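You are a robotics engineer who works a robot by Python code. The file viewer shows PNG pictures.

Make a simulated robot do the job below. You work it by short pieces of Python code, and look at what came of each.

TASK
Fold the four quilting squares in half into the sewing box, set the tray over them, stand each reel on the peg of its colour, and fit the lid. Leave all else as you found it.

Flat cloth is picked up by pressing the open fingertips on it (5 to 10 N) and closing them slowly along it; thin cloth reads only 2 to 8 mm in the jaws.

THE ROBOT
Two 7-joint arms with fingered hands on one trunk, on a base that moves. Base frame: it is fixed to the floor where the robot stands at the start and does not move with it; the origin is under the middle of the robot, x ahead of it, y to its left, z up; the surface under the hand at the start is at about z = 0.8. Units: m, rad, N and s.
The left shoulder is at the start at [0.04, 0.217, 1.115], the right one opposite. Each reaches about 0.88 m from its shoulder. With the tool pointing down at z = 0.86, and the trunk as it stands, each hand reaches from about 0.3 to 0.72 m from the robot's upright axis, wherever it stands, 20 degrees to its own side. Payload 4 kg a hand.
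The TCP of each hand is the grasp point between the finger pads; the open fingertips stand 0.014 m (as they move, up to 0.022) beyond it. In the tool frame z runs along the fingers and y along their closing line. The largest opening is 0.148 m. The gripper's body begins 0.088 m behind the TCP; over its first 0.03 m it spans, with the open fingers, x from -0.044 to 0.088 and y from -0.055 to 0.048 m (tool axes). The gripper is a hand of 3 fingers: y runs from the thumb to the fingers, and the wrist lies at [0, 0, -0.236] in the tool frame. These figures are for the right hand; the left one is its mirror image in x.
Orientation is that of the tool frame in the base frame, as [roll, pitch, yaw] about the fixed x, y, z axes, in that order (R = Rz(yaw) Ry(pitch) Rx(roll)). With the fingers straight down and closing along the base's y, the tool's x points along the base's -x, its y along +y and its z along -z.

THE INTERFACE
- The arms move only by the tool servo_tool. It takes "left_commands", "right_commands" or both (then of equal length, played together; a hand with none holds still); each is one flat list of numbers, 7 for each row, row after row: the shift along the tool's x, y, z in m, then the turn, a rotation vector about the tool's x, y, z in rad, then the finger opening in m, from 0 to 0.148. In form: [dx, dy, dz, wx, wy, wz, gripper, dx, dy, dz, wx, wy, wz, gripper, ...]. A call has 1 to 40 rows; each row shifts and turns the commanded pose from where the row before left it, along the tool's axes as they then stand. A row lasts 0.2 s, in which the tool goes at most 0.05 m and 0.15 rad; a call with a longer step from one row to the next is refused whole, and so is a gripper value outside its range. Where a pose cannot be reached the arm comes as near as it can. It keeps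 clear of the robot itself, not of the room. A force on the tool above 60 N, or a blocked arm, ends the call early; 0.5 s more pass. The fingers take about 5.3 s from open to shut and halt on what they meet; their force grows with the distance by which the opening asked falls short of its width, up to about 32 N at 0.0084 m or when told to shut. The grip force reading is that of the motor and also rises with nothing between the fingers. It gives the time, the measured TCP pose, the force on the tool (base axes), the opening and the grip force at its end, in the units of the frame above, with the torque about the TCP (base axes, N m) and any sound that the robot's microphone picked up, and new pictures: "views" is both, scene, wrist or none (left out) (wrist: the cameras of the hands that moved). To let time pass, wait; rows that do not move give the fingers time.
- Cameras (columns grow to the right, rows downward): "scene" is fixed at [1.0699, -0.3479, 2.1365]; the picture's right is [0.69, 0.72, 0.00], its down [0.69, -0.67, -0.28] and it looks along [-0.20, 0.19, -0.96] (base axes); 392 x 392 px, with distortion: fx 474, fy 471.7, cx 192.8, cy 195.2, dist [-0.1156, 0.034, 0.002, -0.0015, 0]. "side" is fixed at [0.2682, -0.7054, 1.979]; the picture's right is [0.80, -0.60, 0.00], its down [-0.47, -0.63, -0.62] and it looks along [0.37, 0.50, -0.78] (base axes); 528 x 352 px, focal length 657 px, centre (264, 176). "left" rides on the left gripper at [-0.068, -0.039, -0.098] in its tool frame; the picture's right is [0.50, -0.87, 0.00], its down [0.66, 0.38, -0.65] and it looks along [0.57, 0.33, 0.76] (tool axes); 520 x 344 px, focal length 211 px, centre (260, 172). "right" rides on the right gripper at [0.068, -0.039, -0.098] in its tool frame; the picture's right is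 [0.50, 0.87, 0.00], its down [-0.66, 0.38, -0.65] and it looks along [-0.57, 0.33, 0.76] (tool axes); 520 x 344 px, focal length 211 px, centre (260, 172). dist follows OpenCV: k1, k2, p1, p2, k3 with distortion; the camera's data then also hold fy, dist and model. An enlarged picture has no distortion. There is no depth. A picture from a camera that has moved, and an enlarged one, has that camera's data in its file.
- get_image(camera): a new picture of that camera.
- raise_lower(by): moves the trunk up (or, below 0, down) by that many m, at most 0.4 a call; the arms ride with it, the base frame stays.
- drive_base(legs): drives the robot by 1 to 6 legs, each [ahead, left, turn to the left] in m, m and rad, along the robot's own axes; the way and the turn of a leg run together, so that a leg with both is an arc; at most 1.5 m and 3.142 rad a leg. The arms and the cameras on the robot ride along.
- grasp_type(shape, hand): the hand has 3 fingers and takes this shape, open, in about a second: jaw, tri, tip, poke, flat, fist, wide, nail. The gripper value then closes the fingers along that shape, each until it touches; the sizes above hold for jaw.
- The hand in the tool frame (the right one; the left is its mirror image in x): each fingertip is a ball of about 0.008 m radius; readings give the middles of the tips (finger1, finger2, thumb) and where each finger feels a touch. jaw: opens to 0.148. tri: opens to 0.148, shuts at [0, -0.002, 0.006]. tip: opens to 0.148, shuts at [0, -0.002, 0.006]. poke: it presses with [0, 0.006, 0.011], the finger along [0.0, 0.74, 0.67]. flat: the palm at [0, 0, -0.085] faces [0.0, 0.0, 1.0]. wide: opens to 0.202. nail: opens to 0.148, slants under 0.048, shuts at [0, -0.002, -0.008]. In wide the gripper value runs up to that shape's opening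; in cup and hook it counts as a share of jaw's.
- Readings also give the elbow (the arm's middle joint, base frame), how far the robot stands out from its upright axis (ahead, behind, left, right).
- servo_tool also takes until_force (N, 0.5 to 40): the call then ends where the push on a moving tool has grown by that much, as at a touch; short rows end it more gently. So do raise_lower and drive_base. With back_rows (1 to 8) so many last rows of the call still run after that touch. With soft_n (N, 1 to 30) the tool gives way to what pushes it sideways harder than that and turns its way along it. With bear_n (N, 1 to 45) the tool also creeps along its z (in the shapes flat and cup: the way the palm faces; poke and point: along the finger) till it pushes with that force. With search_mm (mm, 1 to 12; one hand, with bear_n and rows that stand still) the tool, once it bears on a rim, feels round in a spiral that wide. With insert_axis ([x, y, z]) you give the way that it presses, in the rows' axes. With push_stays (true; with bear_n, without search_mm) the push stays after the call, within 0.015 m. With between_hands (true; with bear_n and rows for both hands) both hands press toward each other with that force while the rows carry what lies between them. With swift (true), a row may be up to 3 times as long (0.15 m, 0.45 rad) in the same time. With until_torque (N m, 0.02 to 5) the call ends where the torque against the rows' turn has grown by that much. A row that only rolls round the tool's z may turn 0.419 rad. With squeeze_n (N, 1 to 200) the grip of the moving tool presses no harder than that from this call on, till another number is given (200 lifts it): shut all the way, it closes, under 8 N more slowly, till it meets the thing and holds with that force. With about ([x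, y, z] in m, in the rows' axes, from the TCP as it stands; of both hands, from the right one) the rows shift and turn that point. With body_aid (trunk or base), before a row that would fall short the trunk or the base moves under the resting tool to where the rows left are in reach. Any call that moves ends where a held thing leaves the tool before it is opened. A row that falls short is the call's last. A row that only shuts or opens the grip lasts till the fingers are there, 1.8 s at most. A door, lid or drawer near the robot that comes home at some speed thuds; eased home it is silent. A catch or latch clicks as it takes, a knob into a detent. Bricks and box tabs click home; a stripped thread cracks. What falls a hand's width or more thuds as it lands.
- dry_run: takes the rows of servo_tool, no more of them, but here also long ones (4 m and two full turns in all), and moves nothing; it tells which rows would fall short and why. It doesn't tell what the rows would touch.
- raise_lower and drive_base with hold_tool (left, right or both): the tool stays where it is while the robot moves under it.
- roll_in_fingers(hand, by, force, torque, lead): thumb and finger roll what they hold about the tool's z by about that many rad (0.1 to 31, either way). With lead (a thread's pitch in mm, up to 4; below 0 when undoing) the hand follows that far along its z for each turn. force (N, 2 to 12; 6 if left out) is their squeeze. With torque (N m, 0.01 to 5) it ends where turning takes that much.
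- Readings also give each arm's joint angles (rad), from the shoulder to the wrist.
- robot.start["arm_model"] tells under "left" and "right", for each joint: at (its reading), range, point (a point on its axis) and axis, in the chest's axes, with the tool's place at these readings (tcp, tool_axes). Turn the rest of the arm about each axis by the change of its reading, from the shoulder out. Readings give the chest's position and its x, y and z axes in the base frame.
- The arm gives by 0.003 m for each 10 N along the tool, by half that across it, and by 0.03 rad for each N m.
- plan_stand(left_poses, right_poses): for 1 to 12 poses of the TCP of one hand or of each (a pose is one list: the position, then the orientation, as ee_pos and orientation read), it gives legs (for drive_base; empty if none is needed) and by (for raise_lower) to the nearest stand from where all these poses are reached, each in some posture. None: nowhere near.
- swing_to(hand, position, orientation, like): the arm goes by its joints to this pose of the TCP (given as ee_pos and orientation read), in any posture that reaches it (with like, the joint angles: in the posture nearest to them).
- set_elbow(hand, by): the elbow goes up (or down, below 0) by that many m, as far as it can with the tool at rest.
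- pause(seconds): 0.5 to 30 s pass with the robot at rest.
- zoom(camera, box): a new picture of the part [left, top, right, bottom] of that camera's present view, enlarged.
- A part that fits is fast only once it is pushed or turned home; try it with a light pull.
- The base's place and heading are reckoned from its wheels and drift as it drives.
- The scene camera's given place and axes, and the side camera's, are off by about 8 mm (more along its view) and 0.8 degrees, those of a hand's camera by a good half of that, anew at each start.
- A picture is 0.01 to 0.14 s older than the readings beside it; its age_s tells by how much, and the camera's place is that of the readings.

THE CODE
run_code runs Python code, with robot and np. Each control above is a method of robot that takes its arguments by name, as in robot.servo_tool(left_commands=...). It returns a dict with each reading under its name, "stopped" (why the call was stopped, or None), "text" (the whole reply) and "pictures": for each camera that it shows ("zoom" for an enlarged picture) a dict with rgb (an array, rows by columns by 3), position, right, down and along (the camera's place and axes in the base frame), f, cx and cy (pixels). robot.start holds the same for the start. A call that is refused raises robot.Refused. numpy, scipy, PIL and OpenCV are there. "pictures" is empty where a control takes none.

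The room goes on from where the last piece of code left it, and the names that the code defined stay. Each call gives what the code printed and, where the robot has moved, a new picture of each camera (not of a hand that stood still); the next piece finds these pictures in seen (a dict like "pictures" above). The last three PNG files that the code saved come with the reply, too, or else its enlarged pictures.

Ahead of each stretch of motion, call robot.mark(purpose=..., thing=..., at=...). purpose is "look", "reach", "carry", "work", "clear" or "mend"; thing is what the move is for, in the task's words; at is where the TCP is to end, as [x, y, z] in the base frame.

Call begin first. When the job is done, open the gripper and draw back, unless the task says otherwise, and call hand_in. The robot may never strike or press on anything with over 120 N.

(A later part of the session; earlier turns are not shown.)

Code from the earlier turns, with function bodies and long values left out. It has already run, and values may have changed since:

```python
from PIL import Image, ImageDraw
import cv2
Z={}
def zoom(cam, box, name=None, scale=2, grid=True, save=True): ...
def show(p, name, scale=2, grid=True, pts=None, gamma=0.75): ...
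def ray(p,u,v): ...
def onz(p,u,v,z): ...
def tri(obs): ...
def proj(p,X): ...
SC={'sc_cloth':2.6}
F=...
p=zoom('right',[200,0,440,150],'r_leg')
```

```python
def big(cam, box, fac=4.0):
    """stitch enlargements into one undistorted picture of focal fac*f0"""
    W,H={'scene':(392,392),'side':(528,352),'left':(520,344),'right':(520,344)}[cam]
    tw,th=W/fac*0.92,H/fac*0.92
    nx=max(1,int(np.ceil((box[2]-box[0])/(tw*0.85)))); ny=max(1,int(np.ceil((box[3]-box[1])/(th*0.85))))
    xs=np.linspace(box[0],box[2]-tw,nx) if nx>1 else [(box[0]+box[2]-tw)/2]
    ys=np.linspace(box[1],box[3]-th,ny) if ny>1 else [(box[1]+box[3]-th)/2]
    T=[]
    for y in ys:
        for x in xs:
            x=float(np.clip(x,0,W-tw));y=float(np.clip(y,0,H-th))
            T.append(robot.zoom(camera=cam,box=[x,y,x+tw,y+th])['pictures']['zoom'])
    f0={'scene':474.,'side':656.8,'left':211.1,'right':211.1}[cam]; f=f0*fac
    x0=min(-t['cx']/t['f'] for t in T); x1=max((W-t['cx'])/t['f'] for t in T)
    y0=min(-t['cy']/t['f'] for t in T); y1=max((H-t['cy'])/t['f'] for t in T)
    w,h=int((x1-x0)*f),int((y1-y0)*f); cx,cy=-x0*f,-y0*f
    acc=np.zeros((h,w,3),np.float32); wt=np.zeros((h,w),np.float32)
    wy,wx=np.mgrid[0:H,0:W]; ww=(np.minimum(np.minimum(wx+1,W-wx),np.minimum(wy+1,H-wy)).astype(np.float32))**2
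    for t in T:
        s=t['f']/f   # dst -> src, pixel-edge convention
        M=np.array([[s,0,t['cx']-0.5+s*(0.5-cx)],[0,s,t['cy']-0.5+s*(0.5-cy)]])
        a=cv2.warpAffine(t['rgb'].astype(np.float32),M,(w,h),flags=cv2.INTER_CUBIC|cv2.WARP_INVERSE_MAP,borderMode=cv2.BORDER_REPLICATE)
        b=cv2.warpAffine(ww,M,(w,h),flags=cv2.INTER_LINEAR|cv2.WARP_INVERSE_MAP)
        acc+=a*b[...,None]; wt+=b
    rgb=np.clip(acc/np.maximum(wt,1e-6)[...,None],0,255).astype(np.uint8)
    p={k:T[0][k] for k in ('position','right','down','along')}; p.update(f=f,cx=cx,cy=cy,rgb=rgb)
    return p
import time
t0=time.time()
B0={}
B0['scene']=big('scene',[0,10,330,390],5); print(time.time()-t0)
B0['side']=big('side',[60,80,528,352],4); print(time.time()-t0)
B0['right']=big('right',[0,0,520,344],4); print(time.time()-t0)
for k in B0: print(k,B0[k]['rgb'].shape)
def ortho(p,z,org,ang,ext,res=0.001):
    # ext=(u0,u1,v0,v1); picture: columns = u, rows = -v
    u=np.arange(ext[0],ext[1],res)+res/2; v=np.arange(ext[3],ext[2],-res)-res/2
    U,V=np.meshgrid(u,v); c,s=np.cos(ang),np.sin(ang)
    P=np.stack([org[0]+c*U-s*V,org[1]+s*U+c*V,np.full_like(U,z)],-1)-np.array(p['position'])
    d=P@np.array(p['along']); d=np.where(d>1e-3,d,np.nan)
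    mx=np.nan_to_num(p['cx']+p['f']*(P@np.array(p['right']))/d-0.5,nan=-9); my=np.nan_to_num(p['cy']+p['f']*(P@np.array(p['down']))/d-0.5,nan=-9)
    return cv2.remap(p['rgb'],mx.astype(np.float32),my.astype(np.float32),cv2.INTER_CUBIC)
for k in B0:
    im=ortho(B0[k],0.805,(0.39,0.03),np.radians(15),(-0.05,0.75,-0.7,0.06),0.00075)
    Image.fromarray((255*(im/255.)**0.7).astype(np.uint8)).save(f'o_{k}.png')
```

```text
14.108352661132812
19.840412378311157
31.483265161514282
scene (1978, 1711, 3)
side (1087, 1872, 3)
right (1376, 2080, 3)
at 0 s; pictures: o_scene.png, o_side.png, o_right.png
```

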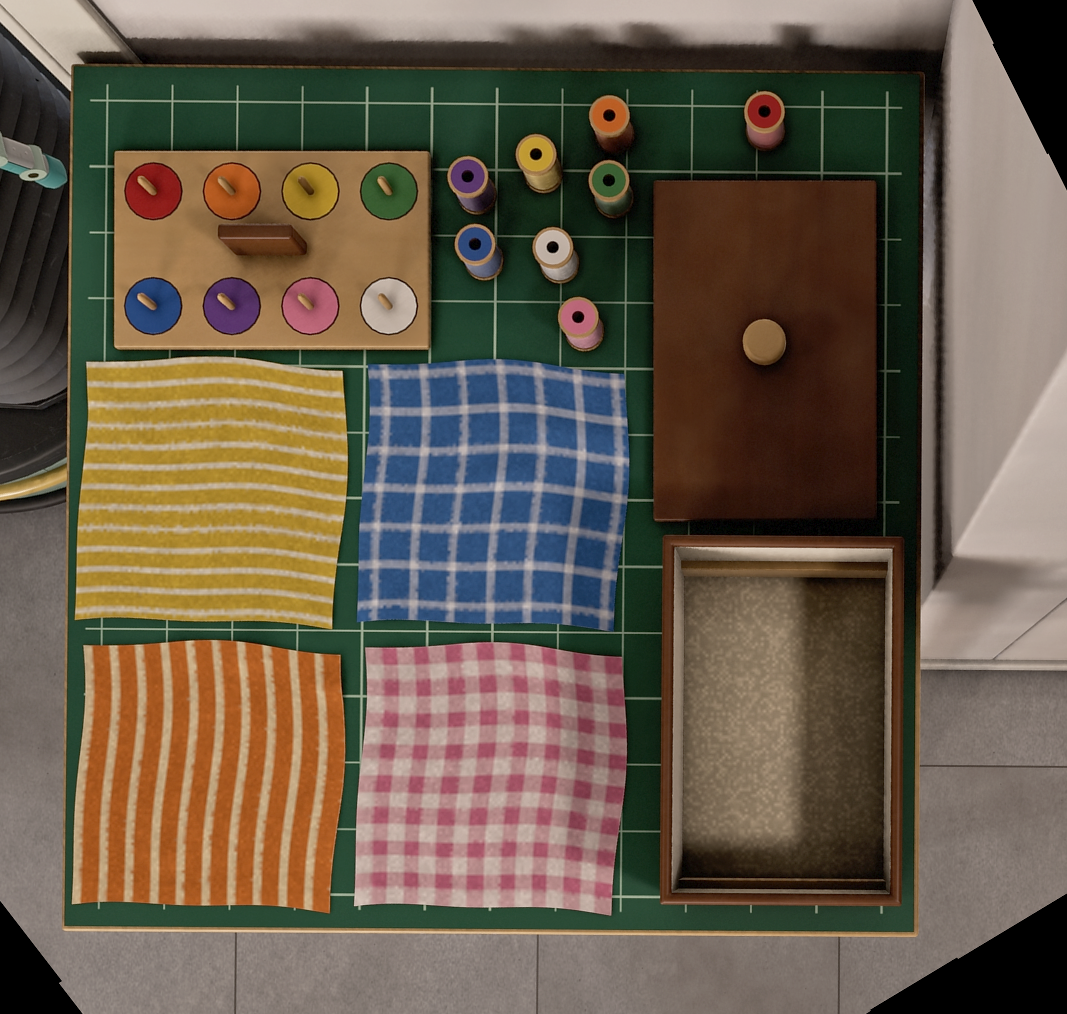

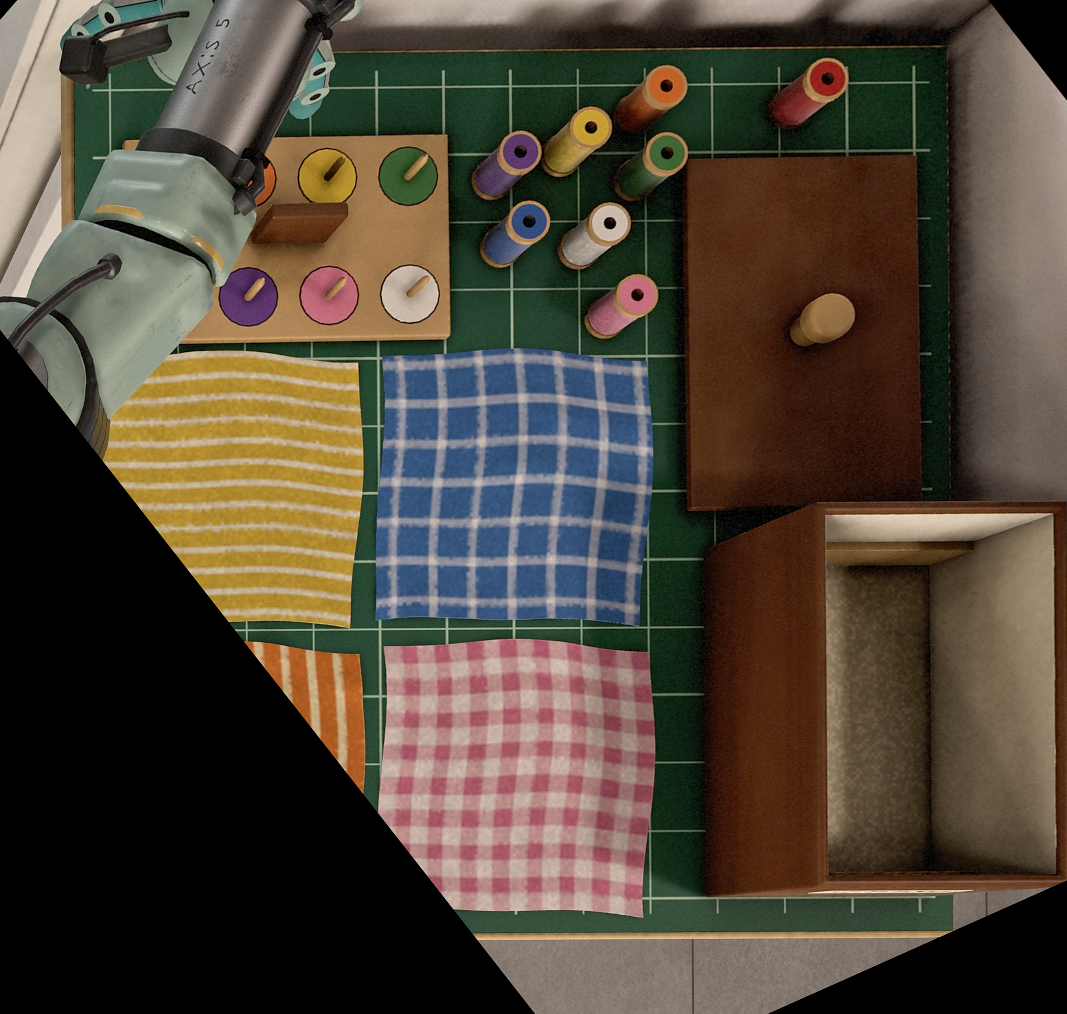

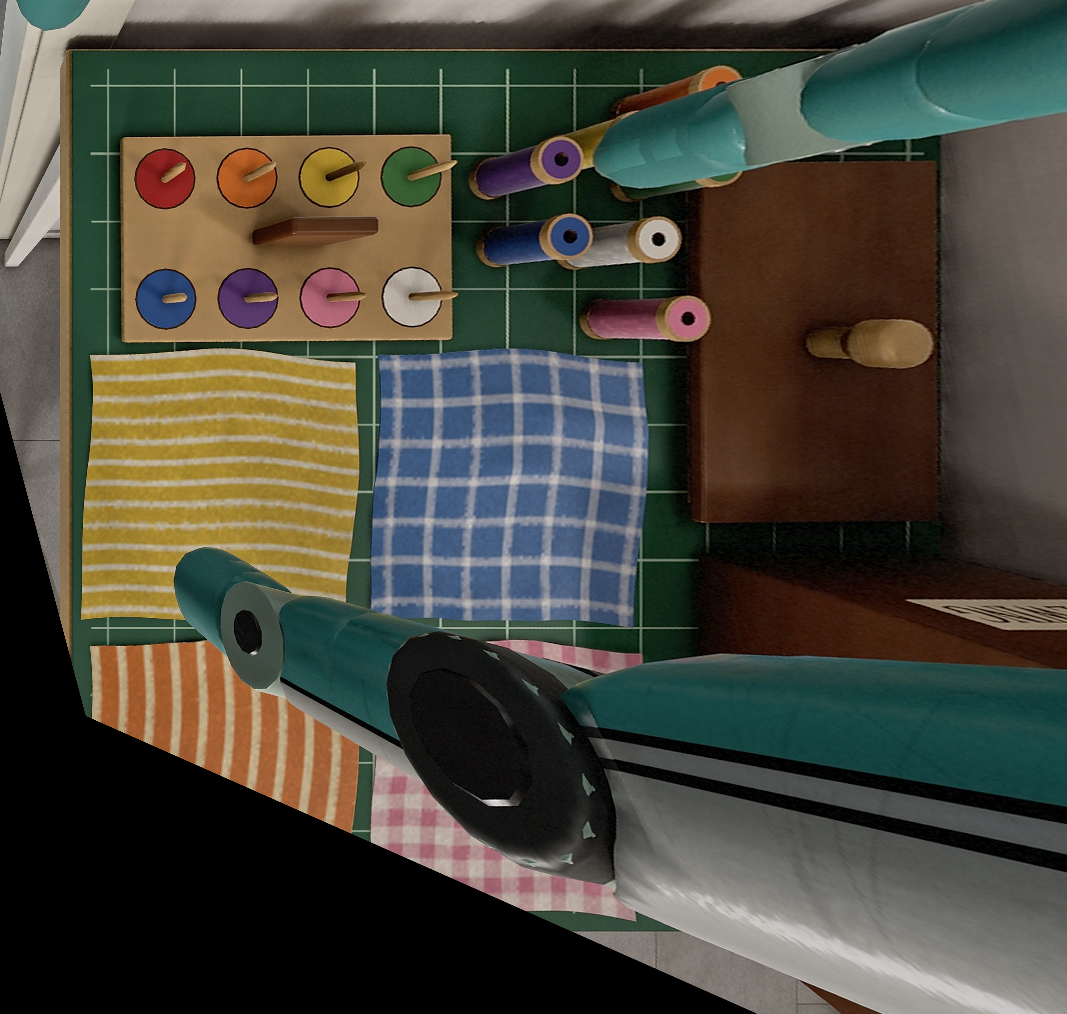

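```python
from scipy.spatial.transform import Rotation as Rot
from scipy.optimize import least_squares
from scipy.ndimage import map_coordinates, gaussian_filter1d
def H(R,t):
    M=np.eye(4);M[:3,:3]=R;M[:3,3]=t;return M
def Hv(x): return H(Rot.from_rotvec(x[3:6]).as_matrix(),x[:3])
def inv(M): return H(M[:3,:3].T,-M[:3,:3].T@M[:3,3])
def camH(p):
    R=np.stack([p['right'],p['down'],p['along']],1); u,s,vt=np.linalg.svd(R); return H(u@vt,p['position'])
def withH(p,M):
    q=dict(p); q.update(right=M[:3,0],down=M[:3,1],along=M[:3,2],position=M[:3,3]); return q
def projM(p,M,X):
    d=(np.atleast_2d(X)-M[:3,3])@M[:3,:3]
    z=np.where(d[:,2]>1e-3,d[:,2],np.nan)
    return np.stack([p['cx']+p['f']*d[:,0]/z,p['cy']+p['f']*d[:,1]/z],1)
PU,PV=0.05,0.05
def griddet(p,M,win=0.008,pu=None,pv=None,step=0.005):
    pu=pu or PU; pv=pv or PV
    img=p['rgb'].astype(np.float32); h,w=img.shape[:2]; out=[]
    offs=np.arange(-win-0.004,win+0.0041,0.00025); k4=14
    for kind in (0,1):
        for i in range(13):
            s=np.arange(-0.005,0.606,step); s=s[np.abs((s+0.025)%0.05-0.025)>0.004]
            P=np.zeros((len(s),len(offs),3))
            if kind==0: P[...,0]=i*pu+offs[None]; P[...,1]=-s[:,None]*pv/0.05
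            else: P[...,1]=-i*pv+offs[None]; P[...,0]=s[:,None]*pu/0.05
            uv=projM(p,M,P.reshape(-1,3)); uv=np.nan_to_num(uv,nan=-99).reshape(len(s),len(offs),2)
            ok=((uv[...,0]>2)&(uv[...,0]<w-2)&(uv[...,1]>2)&(uv[...,1]<h-2)).all(1)
            if not ok.any(): continue
            C=np.stack([map_coordinates(img[...,c],[uv[...,1]-.5,uv[...,0]-.5],order=1,mode='nearest') for c in range(3)],-1)
            C=gaussian_filter1d(C,1.2,axis=1)
            g=C.sum(-1)
            for a in np.where(ok)[0]:
                rid=g[a,k4:-k4]-np.maximum(g[a,:-2*k4],g[a,2*k4:]); j=rid.argmax()+k4
                L,Rr,Cc=C[a,j-k4],C[a,j+k4],C[a,j]
                green=lambda c:(c[1]>1.25*c[0]) and (c[1]>1.05*c[2]) and c[1]<130
                if not(green(L) and green(Rr)): continue
                bg=max(L.sum(),Rr.sum())
                if g[a,j]<1.35*bg+8 or Cc[1]<Cc[0] or abs(L.sum()-Rr.sum())>0.3*bg+5: continue
                pr=np.clip(g[a,j-k4:j+k4+1]-(bg+0.4*(g[a,j]-bg)),0,None); jj=(pr*np.arange(j-k4,j+k4+1)).sum()/pr.sum()
                q=[np.interp(jj,np.arange(len(offs)),uv[a,:,c]) for c in (0,1)]
                out.append((kind,i,q[0],q[1]))
    return np.array(out)
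def gridres(p,M,D,pu=None,pv=None):
    pu=pu or PU; pv=pv or PV
    d=np.stack([(D[:,2]-p['cx'])/p['f'],(D[:,3]-p['cy'])/p['f'],np.ones(len(D))],1)@M[:3,:3].T
    X=M[:3,3]+d*(-M[2,3]/d[:,2])[:,None]
    return np.where(D[:,0]==0,X[:,0]-D[:,1]*pu,X[:,1]+D[:,1]*pv)
def gridfit(p,M0,wins=(0.02,0.006,0.002),prior=(0.02,0.03)):
    M=M0.copy()
    for win in wins:
        D=griddet(p,M,win)
        fs=max(win/8,0.0003)
        r=least_squares(lambda x:np.r_[gridres(p,M0@Hv(x),D)/fs,x[:3]/prior[0],x[3:]/prior[1]],np.zeros(6),loss='soft_l1',x_scale=0.01)
        M=M0@Hv(r.x)
    e=gridres(p,M,D); D=D[np.abs(e)<0.001]; e=gridres(p,M,D)
    return M,D,e
a=np.radians(15); c,s=np.cos(a),np.sin(a)
u0,v0=-0.05+108*0.00075,0.06-87*0.00075
T0=H(Rot.from_euler('z',a).as_matrix(),[0.39+c*u0-s*v0,0.03+s*u0+c*v0,0.805])
G={}
for k in B0:
    M0=inv(T0)@camH(B0[k])
    M,D,e=gridfit(B0[k],M0)
    G[k]=(M,D)
    Tk=camH(B0[k])@inv(M)
    print(k,len(D),e.std(),Tk[:3,3],np.degrees(Rot.from_matrix(Tk[:3,:3]).as_euler('xyz')))
```

```text
scene 396 0.0004799747760864238 [0.4109 0.0284 0.7813] [ 1.2119 -1.0692 14.2244]
side 366 0.0003165049078672734 [0.4176 0.0189 0.8239] [ 0.4751  0.4154 15.6798]
right 263 0.00042573917613207107 [0.4175 0.0302 0.8109] [-0.0437  0.4305 14.9387]
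at 0 s; pictures: none, as the robot has not moved
```

```python
ks=list(G)
def f(x):
    r=[]
    for n,k in enumerate(ks):
        r.append(gridres(B0[k],G[k][0]@Hv(x[1+6*n:7+6*n]),G[k][1],0.05*(1-x[0]),0.05*(1+x[0]))/0.0002)
    return np.concatenate(r)
r=least_squares(f,np.zeros(19),loss='soft_l1',x_scale=0.01)
print(r.x[0],np.std(r.fun)*0.0002)
PU,PV=0.05*(1-r.x[0]),0.05*(1+r.x[0]); print(PU,PV)
for n,k in enumerate(ks):
    M,D,e=gridfit(B0[k],G[k][0]@Hv(r.x[1+6*n:7+6*n]),wins=(0.003,0.002),prior=(0.1,0.1)); G[k]=(M,D)
    Tk=camH(B0[k])@inv(M)
    print(k,len(D),e.std(),Tk[:3,3],np.degrees(Rot.from_matrix(Tk[:3,:3]).as_euler('xyz')),M[:3,3])
CAM={'sc':'scene','sd':'side','r':'right'}
FT={}
for k,o in F.items():
    X,e=tri([(withH(Z[n],G[CAM[n.split('_')[0]]][0]),uv[0]/SC.get(n,2),uv[1]/SC.get(n,2)) for n,uv in o.items()])
    FT[k]=X
    print(k,X,e)
```

```text
0.007435765970178267 0.000134969036468082
0.04962821170149109 0.05037178829850891
scene 535 0.00014976495555171798 [0.412  0.0293 0.7816] [-0.2685  0.1118 14.541 ] [ 0.5395 -0.5367  1.3535]
side 395 0.00016162965503253567 [0.4218 0.0257 0.8131] [-0.1197 -0.4468 15.3115] [-0.3321 -0.667   1.1671]
right 369 0.00019172369159501239 [0.4203 0.032  0.8079] [ 0.0044  0.0346 14.986 ] [-0.1026 -0.176   0.3203]
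trayA [ 0.0088 -0.0411  0.0054] [0.0007, 0.0007]
trayB [ 0.2471 -0.0388  0.0059] [0.0003, 0.0005, 0.0003]
trayC [ 0.2483 -0.1878  0.0056] [0.0001, 0.0002, 0.0002]
trayD [ 0.0097 -0.1898  0.0057] [0.0008, 0.0008]
cgreen [ 0.2176 -0.07    0.0072] [0.0005, 0.0006, 0.0009]
cwhite [ 0.2181 -0.1575  0.0081] [0.0004, 0.0002, 0.0006]
cpink [ 0.1588 -0.1578  0.0074] [0.0003, 0.0003, 0.0005]
cpurple [ 0.0991 -0.1586  0.0078] [0.0003, 0.0005, 0.0006]
cblue [ 0.0392 -0.159   0.0071] [0.0006, 0.0006]
cred [ 0.0387 -0.0717  0.0069] [0.0005, 0.0005]
corange [ 0.098  -0.0709  0.0069] [0.0002, 0.0002]
cyellow [ 0.1579 -0.0705  0.0071] [0.0003, 0.0007, 0.0008]
rpurple [ 0.2833 -0.0693  0.039 ] [0.0003, 0.0001, 0.0003]
rblue [ 0.289  -0.1196  0.0389] [0.0002, 0.0003, 0.0003]
rwhite [ 0.3468 -0.1213  0.0392] [0.0001, 0.0001, 0.0001]
rpink [ 0.3658 -0.1736  0.0398] [0.0004, 0.0002, 0.0006]
ryellow [ 0.3336 -0.0526  0.0395] [0.0, 0.0]
rorange [ 0.3876 -0.0231  0.0396] [0.0, 0.0]
rgreen [ 0.3877 -0.0719  0.0405] [0.0001, 0.0001]
rred [ 0.503  -0.0192  0.0396] [0.0, 0.0]
knob [ 0.5042 -0.1893  0.0384] [0.001, 0.0022, 0.0022]
lid1 [ 0.4198 -0.0643  0.0165] [0.0002, 0.0002]
lid2 [ 0.586  -0.0602  0.013 ] [0.0002, 0.0002]
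lid3 [ 0.4212 -0.3181  0.0124] [0.0001, 0.0002, 0.0002]
box1 [ 0.4375 -0.3467  0.1182] [0.0001, 0.0001]
box2 [ 0.6036 -0.3471  0.1153] [0.0006, 0.0006]
box3 [ 0.603  -0.6006  0.1159] [0.0004, 0.0004]
box4 [ 0.4379 -0.6022  0.1175] [0.0001, 0.0001]
bin1 [ 0.4452 -0.3541  0.1127] [0.0005, 0.0005]
bin2 [ 0.597  -0.3541  0.1117] [0.0003, 0.0003]
bin3 [ 0.5963 -0.5945  0.1139] [0.0016, 0.0016]
bin4 [ 0.4458 -0.5954  0.1144] [0.001, 0.001]
ledge2 [ 0.596  -0.3566  0.0495] [0.0001, 0.0001]
blue1 [ 0.2019 -0.2004 -0.0001] [0.001, 0.0006, 0.0014]
blue2 [ 0.3969 -0.2032 -0.001 ] [0.0008, 0.0011, 0.001]
blue3 [ 0.3898 -0.4007 -0.0025] [0.0006, 0.0006]
blue4 [ 0.1957 -0.3964  0.0001] [0.0, 0.0]
yel2 [ 0.1827 -0.2059  0.0009] [0.0007, 0.0012, 0.0006]
yel3 [ 0.1758 -0.4011  0.0014] [0.0001, 0.0001]
yel1 [-0.0135 -0.2     0.0005] [0.0002, 0.0002]
pink1 [ 0.2012 -0.416   0.0006] [0.0003, 0.0003]
pink2 [ 0.396  -0.4208  0.0011] [0.0002, 0.0002]
pink3 [ 0.3908 -0.618  -0.    ] [0.0003, 0.0003]
or2 [ 0.1821 -0.4216  0.0033] [0.0004, 0.0004]
at 0 s; pictures: none, as the robot has not moved
```

```python
B0['left']=big('left',[0,0,520,344],2.5)
TB=camH(B0['right'])@inv(G['right'][0])
TB=H(Rot.from_euler('z',np.radians(15.0)).as_matrix(),[0.4195,0.031,0.804])
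S1=big('scene',[0,0,392,392],2.5); S2=big('side',[0,0,528,352],2)
S1=withH(S1,TB@G['scene'][0]); S2=withH(S2,TB@G['side'][0])
def orthoT(p,z,ext,res,name,gamma=0.7):
    im=ortho(p,z,TB[:2,3],np.radians(15),ext,res); im=Image.fromarray((255*(im/255.)**gamma).astype(np.uint8)); d=ImageDraw.Draw(im)
    for u in np.arange(np.ceil(ext[0]/0.25)*0.25,ext[1],0.25):
        for v in np.arange(np.ceil(ext[2]/0.25)*0.25,ext[3],0.25):
            x,y=(u-ext[0])/res,(ext[3]-v)/res; d.line([(x-3,y),(x+3,y)],fill=(255,0,0)); d.line([(x,y-3),(x,y+3)],fill=(255,0,0))
            if abs(u/0.5-round(u/0.5))<.01 and abs(v/0.5-round(v/0.5))<.01: d.text((x+3,y+2),f'{u:.1f},{v:.1f}',fill=(255,255,0))
    return im
ext=(-2.0,1.3,-1.8,1.2)
a=orthoT(B0['left'],0,ext,0.003,'')
a.save('fl_left.png')
a=np.array(orthoT(S1,0,ext,0.003,'')); b=np.array(orthoT(B0['right'],0,ext,0.003,''))
Image.fromarray(a).save('fl_scene.png'); Image.fromarray(b).save('fl_right.png')
print(inv(TB)@[0,0,0,1])
```

```text
[-0.4132  0.0786 -0.804   1.    ]
at 0 s; pictures: fl_left.png, fl_scene.png, fl_right.png
```

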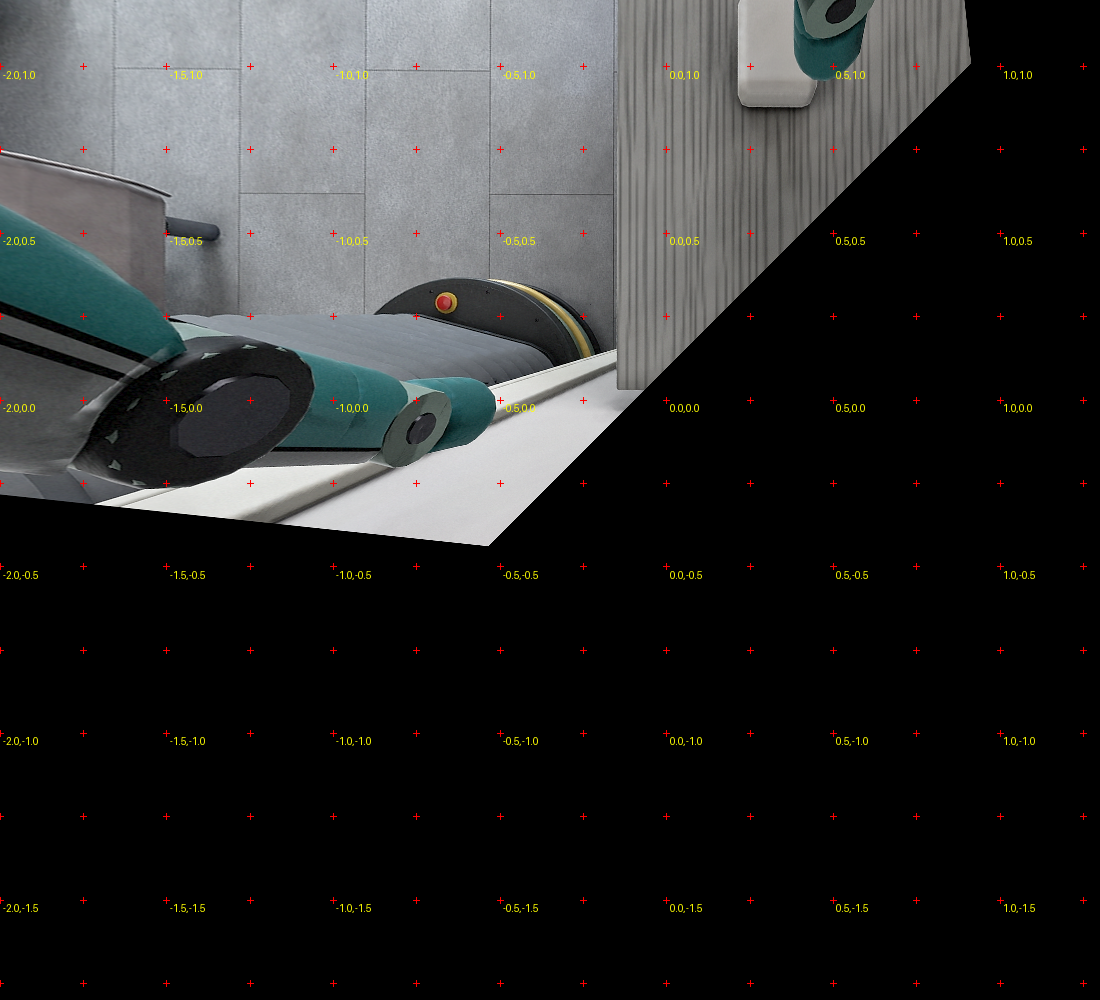

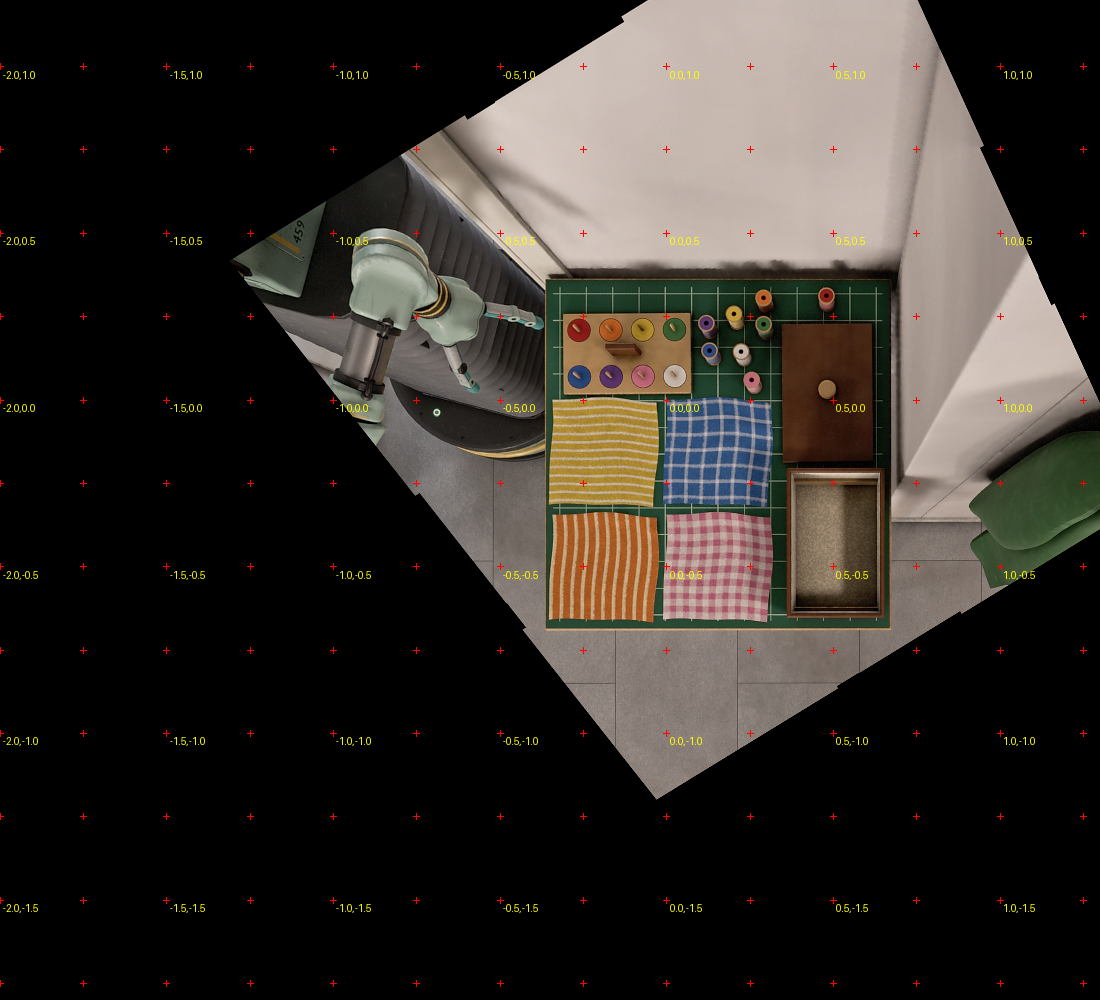

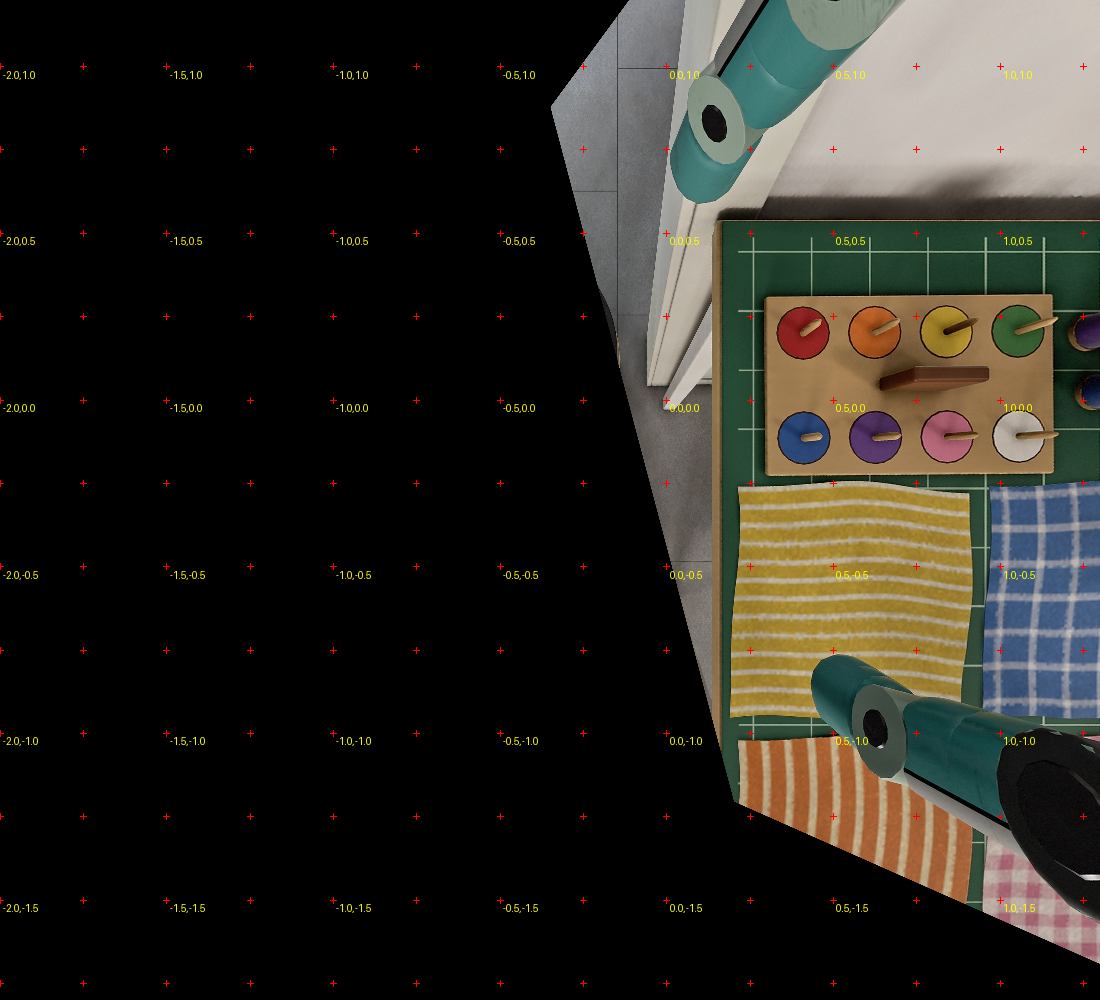

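```python
AM=robot.start['arm_model']
ARM={}
for s in ('left','right'):
    m=AM[s]; Rt=np.array(m['tool_axes']).T; u_,_,vt=np.linalg.svd(Rt)
    ax=np.array(m['axis']); ax/=np.linalg.norm(ax,axis=1)[:,None]
    ARM[s]=dict(at=np.array(m['at']),rng=np.array(m['range']),pt=np.array(m['point']),ax=ax,T=H(u_@vt,m['tcp']))
def rodr(a,t):
    K=np.array([[0,-a[2],a[1]],[a[2],0,-a[0]],[-a[1],a[0],0]]); return np.eye(3)+np.sin(t)*K+(1-np.cos(t))*K@K
def fk(s,q):
    m=ARM[s]; R=np.eye(3); t=np.zeros(3); P=[];A=[]
    for i in range(7):
        P.append(R@m['pt'][i]+t); A.append(R@m['ax'][i])
        Ri=rodr(m['ax'][i],q[i]-m['at'][i]); t=t+R@(m['pt'][i]-Ri@m['pt'][i]); R=R@Ri
    return H(R,t)@m['T'],np.array(P),np.array(A)
def ik(s,Tg,q0,it=60,margin=0.05,null=0.0,qn=None):
    m=ARM[s]; q=np.array(q0,float); lo,hi=m['rng'][:,0]+margin,m['rng'][:,1]-margin
    for k in range(it):
        T,P,A=fk(s,q)
        e=np.r_[Tg[:3,3]-T[:3,3],0.25*Rot.from_matrix(Tg[:3,:3]@T[:3,:3].T).as_rotvec()]
        if np.linalg.norm(e)<2e-4: break
        J=np.r_[np.cross(A,T[:3,3]-P).T,0.25*A.T]
        free=np.ones(7,bool)
        for _ in range(2):
            Jf=J*free; dq=Jf.T@np.linalg.solve(Jf@Jf.T+4e-4*np.eye(6),e)
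            hit=((q<=lo+1e-6)&(dq<0))|((q>=hi-1e-6)&(dq>0))
            if not hit.any(): break
            free&=~hit
        dq*=min(1,0.3/max(np.abs(dq).max(),1e-9)); q=np.clip(q+dq,lo,hi)
    return q,np.linalg.norm(e)
def poseH(r,s): return H(Rot.from_euler('xyz',r[s+'_orientation']).as_matrix(),r[s+'_ee_pos'])
def chestH(r):
    R=np.array(r['chest axes']).T; u_,_,vt=np.linalg.svd(R); return H(u_@vt,r['chest position'])
for s in ARM:
    T,P,A=fk(s,robot.start[s+'_joint angles']); print(s,(chestH(robot.start)@T)[:3,3],robot.start[s+'_ee_pos'])
    print(np.linalg.norm(np.diff(P,axis=0),axis=1),[round(np.degrees(np.arccos(A[i]@A[i+1])),1) for i in range(6)])
    print((inv(T)@np.c_[P,np.ones(7)].T).T[:,:3])
def down(yaw,tilt=0.,tdir=0.):
    """tool z down; yaw = direction of the tool's y minus 90deg (0: y along +v); tilt: tool z leans toward direction tdir (deg)"""
    R=Rot.from_euler('z',yaw,degrees=True).as_matrix()@np.diag([-1.,1,-1])
    d=np.radians(tdir); return Rot.from_rotvec(np.radians(tilt)*np.array([np.sin(d),-np.cos(d),0])).as_matrix()@R
print(down(0,20,0))
p=zoom('scene',[0,0,150,170],'sc_rob',scale=2.5)
p=zoom('side',[40,130,240,352],'sd_rob')
```

```text
left [0.4853 0.3804 0.9784] [0.4895, 0.3814, 0.9751]
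[0.0701 0.1095 0.2574 0.0938 0.1889 0.055 ] [np.float64(90.0), np.float64(90.0), np.float64(90.0), np.float64(90.0), np.float64(60.0), np.float64(60.0)]
[[ 0.445  -0.2336 -0.1376]
 [ 0.445  -0.1635 -0.1377]
 [ 0.3901 -0.0691 -0.147 ]
 [ 0.2367  0.1357 -0.1753]
 [ 0.1493  0.1089 -0.1967]
 [ 0.      0.     -0.2356]
 [ 0.      0.     -0.1806]]
right [ 0.4299 -0.1269  1.0335] [0.4344, -0.1259, 1.0312]
[0.0701 0.1095 0.2575 0.0939 0.1889 0.055 ] [np.float64(90.0), np.float64(90.0), np.float64(90.0), np.float64(90.0), np.float64(60.0), np.float64(60.0)]
[[ 0.3896 -0.0203 -0.082 ]
 [ 0.3895 -0.0904 -0.0822]
 [ 0.2997 -0.1487 -0.1049]
 [ 0.076  -0.26   -0.1673]
 [ 0.0327 -0.1815 -0.1952]
 [ 0.      0.0001 -0.2356]
 [ 0.      0.0001 -0.1806]]
[[-0.9397  0.      0.342 ]
 [ 0.      1.      0.    ]
 [-0.342   0.     -0.9397]]
at 0 s; pictures: sc_rob.png, sd_rob.png
```

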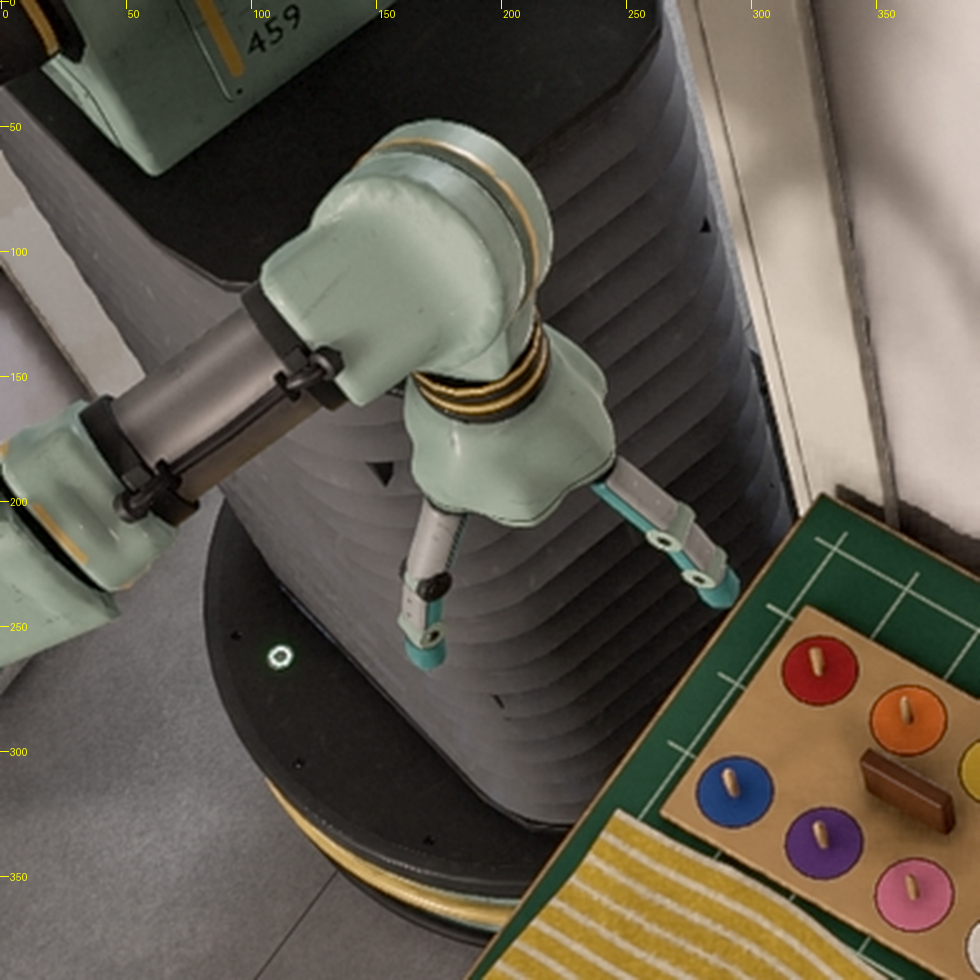

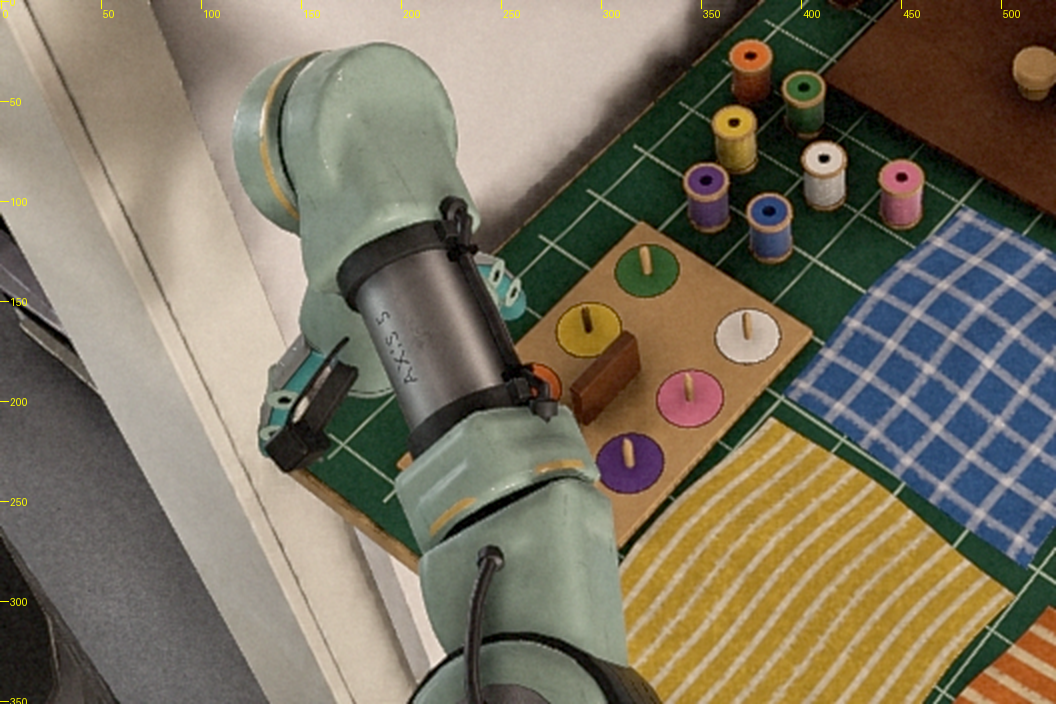

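```python
p=withH(Z['sc_rob'],TB@G['scene'][0])
for z in (0.6,0.7,0.75,0.8,0.85,0.9):
    print(z,[onz(p,a/2.5,b/2.5,z)[:2] for a,b in [(155,240),(215,283),(290,280),(620,92),(660,30)]], onz(p,157/2.5,175/2.5,z)[:2])
for z in (0.15,0.2,0.25,0.3):
    print(z,[onz(p,a/2.5,b/2.5,z)[:2] for a,b in [(225,495),(490,810),(550,830)]], [round(float(np.linalg.norm(onz(p,a/2.5,b/2.5,z)[:2])),3) for a,b in [(205,590),(270,775),(400,865),(520,890)]])
```

```text
0.6 [array([-0.1808, -0.0959]), array([-0.1251, -0.0867]), array([-0.0916, -0.0477]), array([-0.0526,  0.2162]), array([-0.0729,  0.2704])] [-0.2217 -0.0629]
0.7 [array([-0.0998, -0.1121]), array([-0.0478, -0.1035]), array([-0.0164, -0.067 ]), array([0.0201, 0.18  ]), array([0.0011, 0.2307])] [-0.1382 -0.0812]
0.75 [array([-0.0594, -0.1201]), array([-0.0091, -0.1119]), array([ 0.0212, -0.0766]), array([0.0564, 0.1619]), array([0.0381, 0.2109])] [-0.0964 -0.0903]
0.8 [array([-0.0189, -0.1282]), array([ 0.0296, -0.1203]), array([ 0.0588, -0.0863]), array([0.0928, 0.1438]), array([0.0751, 0.1911])] [-0.0546 -0.0995]
0.85 [array([ 0.0215, -0.1363]), array([ 0.0683, -0.1286]), array([ 0.0964, -0.0959]), array([0.1291, 0.1257]), array([0.1121, 0.1712])] [-0.0129 -0.1086]
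0.9 [array([ 0.062 , -0.1444]), array([ 0.1069, -0.137 ]), array([ 0.134 , -0.1055]), array([0.1655, 0.1075]), array([0.1491, 0.1514])] [ 0.0289 -0.1178]
0.15 [array([-0.2996, -0.1346]), array([ 0.0854, -0.1552]), array([ 0.1336, -0.1303])] [0.314, 0.277, 0.251, 0.241]
0.2 [array([-0.2653, -0.1399]), array([ 0.1102, -0.16  ]), array([ 0.1571, -0.1358])] [0.292, 0.273, 0.262, 0.26]
0.25 [array([-0.2309, -0.1452]), array([ 0.1349, -0.1648]), array([ 0.1807, -0.1412])] [0.272, 0.273, 0.275, 0.279]
0.3 [array([-0.1966, -0.1505]), array([ 0.1597, -0.1695]), array([ 0.2042, -0.1466])] [0.256, 0.275, 0.289, 0.299]
at 0 s; pictures: none, as the robot has not moved
```

```python
TZ=0.804
def chestT(u,v,h,dz=0):  # chest in table frame
    return H(Rot.from_euler('z',h,degrees=True).as_matrix(),[u,v,1.1138+dz-TZ])@H(np.eye(3),[0.008,0.001,-0.003])
rng=np.random.default_rng(0)
def segd(p1,q1,p2,q2):
    t=np.linspace(0,1,9)[:,None]; A=p1+(q1-p1)*t; d=q2-p2
    s=np.clip((A-p2)@d/(d@d+1e-12),0,1)[:,None]; return np.linalg.norm(A-(p2+s*d),axis=1).min()
def caps(s,q):
    T,P,A=fk(s,q); z=T[:3,2]; o=T[:3,3]; sx=1 if s=='right' else -1
    return [(P[1],P[3],0.06),(P[3],P[5],0.05),(P[5]-0.045*A[5],P[5]+0.045*A[5],0.045),(P[5],o-0.1*z,0.048),(o-0.1*z,o,0.02),
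            (o+T[:3,:3]@[sx*0.068,-0.039,-0.1],o+T[:3,:3]@[sx*0.04,-0.025,-0.15],0.022)]
def armgap(ql,qr):
    return min(segd(a[0],a[1],b[0],b[1])-a[2]-b[2] for a in caps('left',ql) for b in caps('right',qr))
def reachable(s,Tc,n=6,q0=None):
    out=[]
    for k in range(n):
        q=np.array(q0 if q0 is not None else ARM[s]['at'])+(rng.normal(0,0.5,7) if k else 0)
        q=np.clip(q,ARM[s]['rng'][:,0]+.1,ARM[s]['rng'][:,1]-.1)
        q,e=ik(s,Tc,q,margin=0.1)
        if e<1e-3: out.append(q)
    return out
CL={'yellow':(0.084,-0.300),'blue':(0.296,-0.300),'orange':(0.083,-0.517),'pink':(0.296,-0.517)}
def pair(c,ang,z,half=0.072,lean=0):
    """ang: direction from right hand to left hand (deg, table frame). cameras outward"""
    d=np.array([np.cos(np.radians(ang)),np.sin(np.radians(ang))])
    L=H(down(ang,lean,ang+180),[*(np.array(c)+half*d),z]); R=H(down(ang,lean,ang),[*(np.array(c)-half*d),z])
    return L,R
print(pair((0,0),180,0)[1])
def shd(C,s,T): 
    w=(inv(C)@T@[0,0,-0.2356,1])[:3]; return np.linalg.norm(w-ARM[s]['pt'][1])
for st in [(0.28,-0.86,90),(0.28,-0.86,75),(0.28,-0.86,60),(0.2,-0.86,60),(0.2,-0.86,75),(0.35,-0.86,90),(0.35,-0.86,75)]:
    C=chestT(*st); print(st)
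    for k,c in list(CL.items())+[('box',(0.545,-0.474))]:
        row=[]
        for ang in ([180,90] if k!='box' else [90]):
            L,R=pair(c,ang,0.014 if k!='box' else 0.04)
            ql=reachable('left',inv(C)@L,4); qr=reachable('right',inv(C)@R,4)
            g=max([armgap(a,b) for a in ql for b in qr],default=np.nan)
            row.append(f"ang{ang}: dL {shd(C,'left',L):.2f} dR {shd(C,'right',R):.2f} n {len(ql)},{len(qr)} gap {g:.3f}")
        print('  ',k,' | '.join(row))
```

```text
[[ 1.    -0.     0.     0.072]
 [-0.    -1.     0.    -0.   ]
 [ 0.     0.    -1.     0.   ]
 [ 0.     0.     0.     1.   ]]
(0.28, -0.86, 90)
   yellow ang180: dL 0.52 dR 0.62 n 4,4 gap -0.014 | ang90: dL 0.59 dR 0.61 n 4,0 gap nan
   blue ang180: dL 0.54 dR 0.54 n 4,4 gap -0.013 | ang90: dL 0.64 dR 0.49 n 4,4 gap -0.019
   orange ang180: dL 0.31 dR 0.46 n 4,4 gap 0.024 | ang90: dL 0.38 dR 0.48 n 4,0 gap nan
   pink ang180: dL 0.35 dR 0.33 n 4,4 gap 0.044 | ang90: dL 0.44 dR 0.31 n 4,4 gap -0.001
   box ang90: dL 0.64 dR 0.28 n 0,0 gap nan
(0.28, -0.86, 75)
   yellow ang180: dL 0.47 dR 0.67 n 4,0 gap nan | ang90: dL 0.54 dR 0.66 n 4,0 gap nan
   blue ang180: dL 0.49 dR 0.59 n 4,4 gap -0.009 | ang90: dL 0.58 dR 0.55 n 4,4 gap 0.016
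   orange ang180: dL 0.26 dR 0.50 n 0,0 gap nan | ang90: dL 0.32 dR 0.51 n 4,0 gap nan
   pink ang180: dL 0.29 dR 0.39 n 0,4 gap nan | ang90: dL 0.39 dR 0.36 n 4,4 gap 0.004
   box ang90: dL 0.59 dR 0.33 n 4,4 gap 0.024
(0.28, -0.86, 60)
   yellow ang180: dL 0.43 dR 0.72 n 3,0 gap nan | ang90: dL 0.49 dR 0.69 n 4,0 gap nan
   blue ang180: dL 0.43 dR 0.65 n 4,0 gap nan | ang90: dL 0.52 dR 0.59 n 4,0 gap nan
   orange ang180: dL 0.23 dR 0.54 n 0,0 gap nan | ang90: dL 0.28 dR 0.53 n 0,0 gap nan
   pink ang180: dL 0.23 dR 0.44 n 0,4 gap nan | ang90: dL 0.33 dR 0.40 n 3,4 gap 0.003
   box ang90: dL 0.53 dR 0.39 n 4,4 gap 0.018
(0.2, -0.86, 60)
   yellow ang180: dL 0.42 dR 0.68 n 3,0 gap nan | ang90: dL 0.49 dR 0.65 n 4,0 gap nan
   blue ang180: dL 0.46 dR 0.63 n 3,0 gap nan | ang90: dL 0.56 dR 0.57 n 4,4 gap 0.029
   orange ang180: dL 0.21 dR 0.49 n 0,0 gap nan | ang90: dL 0.28 dR 0.48 n 0,0 gap nan
   pink ang180: dL 0.28 dR 0.42 n 0,3 gap nan | ang90: dL 0.38 dR 0.36 n 4,4 gap 0.006
   box ang90: dL 0.60 dR 0.41 n 4,4 gap 0.027
(0.2, -0.86, 75)
   yellow ang180: dL 0.47 dR 0.64 n 4,0 gap nan | ang90: dL 0.54 dR 0.61 n 4,0 gap nan
   blue ang180: dL 0.52 dR 0.58 n 3,4 gap -0.016 | ang90: dL 0.61 dR 0.52 n 4,4 gap 0.011
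   orange ang180: dL 0.25 dR 0.45 n 0,4 gap nan | ang90: dL 0.33 dR 0.45 n 4,0 gap nan
   pink ang180: dL 0.34 dR 0.37 n 4,4 gap 0.022 | ang90: dL 0.44 dR 0.32 n 4,4 gap 0.000
   box ang90: dL 0.65 dR 0.35 n 0,4 gap nan
(0.35, -0.86, 90)
   yellow ang180: dL 0.53 dR 0.66 n 4,0 gap nan | ang90: dL 0.59 dR 0.66 n 4,0 gap nan
   blue ang180: dL 0.53 dR 0.56 n 4,4 gap -0.010 | ang90: dL 0.61 dR 0.52 n 4,4 gap -0.012
   orange ang180: dL 0.33 dR 0.51 n 4,4 gap 0.012 | ang90: dL 0.38 dR 0.54 n 4,0 gap nan
   pink ang180: dL 0.32 dR 0.36 n 4,4 gap 0.023 | ang90: dL 0.41 dR 0.36 n 4,4 gap 0.001
   box ang90: dL 0.59 dR 0.27 n 0,0 gap nan
(0.35, -0.86, 75)
   yellow ang180: dL 0.49 dR 0.71 n 4,0 gap nan | ang90: dL 0.54 dR 0.70 n 4,0 gap nan
   blue ang180: dL 0.47 dR 0.61 n 3,4 gap -0.010 | ang90: dL 0.56 dR 0.58 n 4,4 gap 0.014
   orange ang180: dL 0.29 dR 0.55 n 0,0 gap nan | ang90: dL 0.33 dR 0.57 n 4,0 gap nan
   pink ang180: dL 0.26 dR 0.41 n 0,3 gap nan | ang90: dL 0.35 dR 0.40 n 3,4 gap 0.005
   box ang90: dL 0.53 dR 0.33 n 4,4 gap 0.019
at 0 s; pictures: none, as the robot has not moved
```

```python
from scipy.spatial.transform import Slerp
LAST=robot.start
def rows_from(T0,poses,grips):
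    out=[];T=T0
    for P,g in zip(poses,grips):
        D=inv(T)@P; out+= [*D[:3,3],*Rot.from_matrix(D[:3,:3]).as_rotvec(),float(g)]; T=P
    return [float(x) for x in out]
def standH(u,v,h): return H(Rot.from_euler('z',h,degrees=True).as_matrix(),[u,v,-TZ])
def pair4(c,ang,z,half=0.08,lean=12,tilt=0):
    """thumbs inward; ang = direction right hand -> left hand; tilt: fingertips point ahead (to ang-90)"""
    d=np.array([np.cos(np.radians(ang)),np.sin(np.radians(ang)),0])
    Rt=Rot.from_rotvec(-np.radians(tilt)*d).as_matrix(); c=np.array([c[0],c[1],z])
    return H(Rt@down(ang-90,lean,ang+180),c+half*d),H(Rt@down(ang+90,lean,ang),c-half*d)
L,R=pair4((0.5,0),90,0,tilt=10); print(L,R)
def interp(A,B,n):
    sl=Slerp([0,1],Rot.from_matrix([A[:3,:3],B[:3,:3]]))
    return [H(sl(t).as_matrix(),A[:3,3]*(1-t)+B[:3,3]*t) for t in np.arange(1,n+1)/n]
def dry(seqL,seqR,g=0.03):
    kw={}
    if seqL: kw['left_commands']=rows_from(poseH(LAST,'left'),seqL,[g]*len(seqL))
    if seqR: kw['right_commands']=rows_from(poseH(LAST,'right'),seqR,[g]*len(seqR))
    r=robot.dry_run(**kw); return r
# way to a neutral two-hand pose in the robot frame
L1,R1=pair4((0.45,0),90,1.0,half=0.14)
Rm=H(down(90),[0.44,-0.14,1.02]); Lm=interp(poseH(LAST,'left'),L1,2)[0]
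S=inv(standH(0.2,-0.87,90))
for k in CL:
    L,R=pair4(CL[k],180,0.016)
    r=dry([Lm,L1,S@L],[Rm,R1,S@R]); print(k,r['text'])
```

```text
[[-0.9848  0.0361  0.1699  0.5   ]
 [ 0.      0.9781 -0.2079  0.08  ]
 [-0.1736 -0.2048 -0.9633  0.    ]
 [ 0.      0.      0.      1.    ]] [[ 0.9848  0.0361  0.1699  0.5   ]
 [-0.     -0.9781  0.2079 -0.08  ]
 [ 0.1736 -0.2048 -0.9633  0.    ]
 [ 0.      0.      0.      1.    ]]
yellow every row is in reach
left fingertips at the last pose, as now bent (base frame): [[0.64, 0.234, 0.807], [0.498, 0.234, 0.807], [0.569, 0.114, 0.833]]
right fingertips at the last pose, as now bent (base frame): [[0.64, -0.004, 0.807], [0.498, -0.004, 0.807], [0.569, 0.116, 0.832]]
blue every row is in reach
left fingertips at the last pose, as now bent (base frame): [[0.641, 0.022, 0.807], [0.499, 0.022, 0.807], [0.57, -0.098, 0.832]]
right fingertips at the last pose, as now bent (base frame): [[0.64, -0.216, 0.807], [0.498, -0.216, 0.807], [0.569, -0.096, 0.832]]
orange every row is in reach
left fingertips at the last pose, as now bent (base frame): [[0.423, 0.235, 0.807], [0.281, 0.235, 0.807], [0.352, 0.115, 0.832]]
right fingertips at the last pose, as now bent (base frame): [[0.423, -0.003, 0.807], [0.281, -0.003, 0.806], [0.352, 0.118, 0.832]]
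pink every row is in reach
left fingertips at the last pose, as now bent (base frame): [[0.424, 0.022, 0.807], [0.282, 0.022, 0.806], [0.353, -0.098, 0.832]]
right fingertips at the last pose, as now bent (base frame): [[0.423, -0.216, 0.807], [0.281, -0.216, 0.806], [0.352, -0.095, 0.832]]
at 0 s; pictures: scene, side
```

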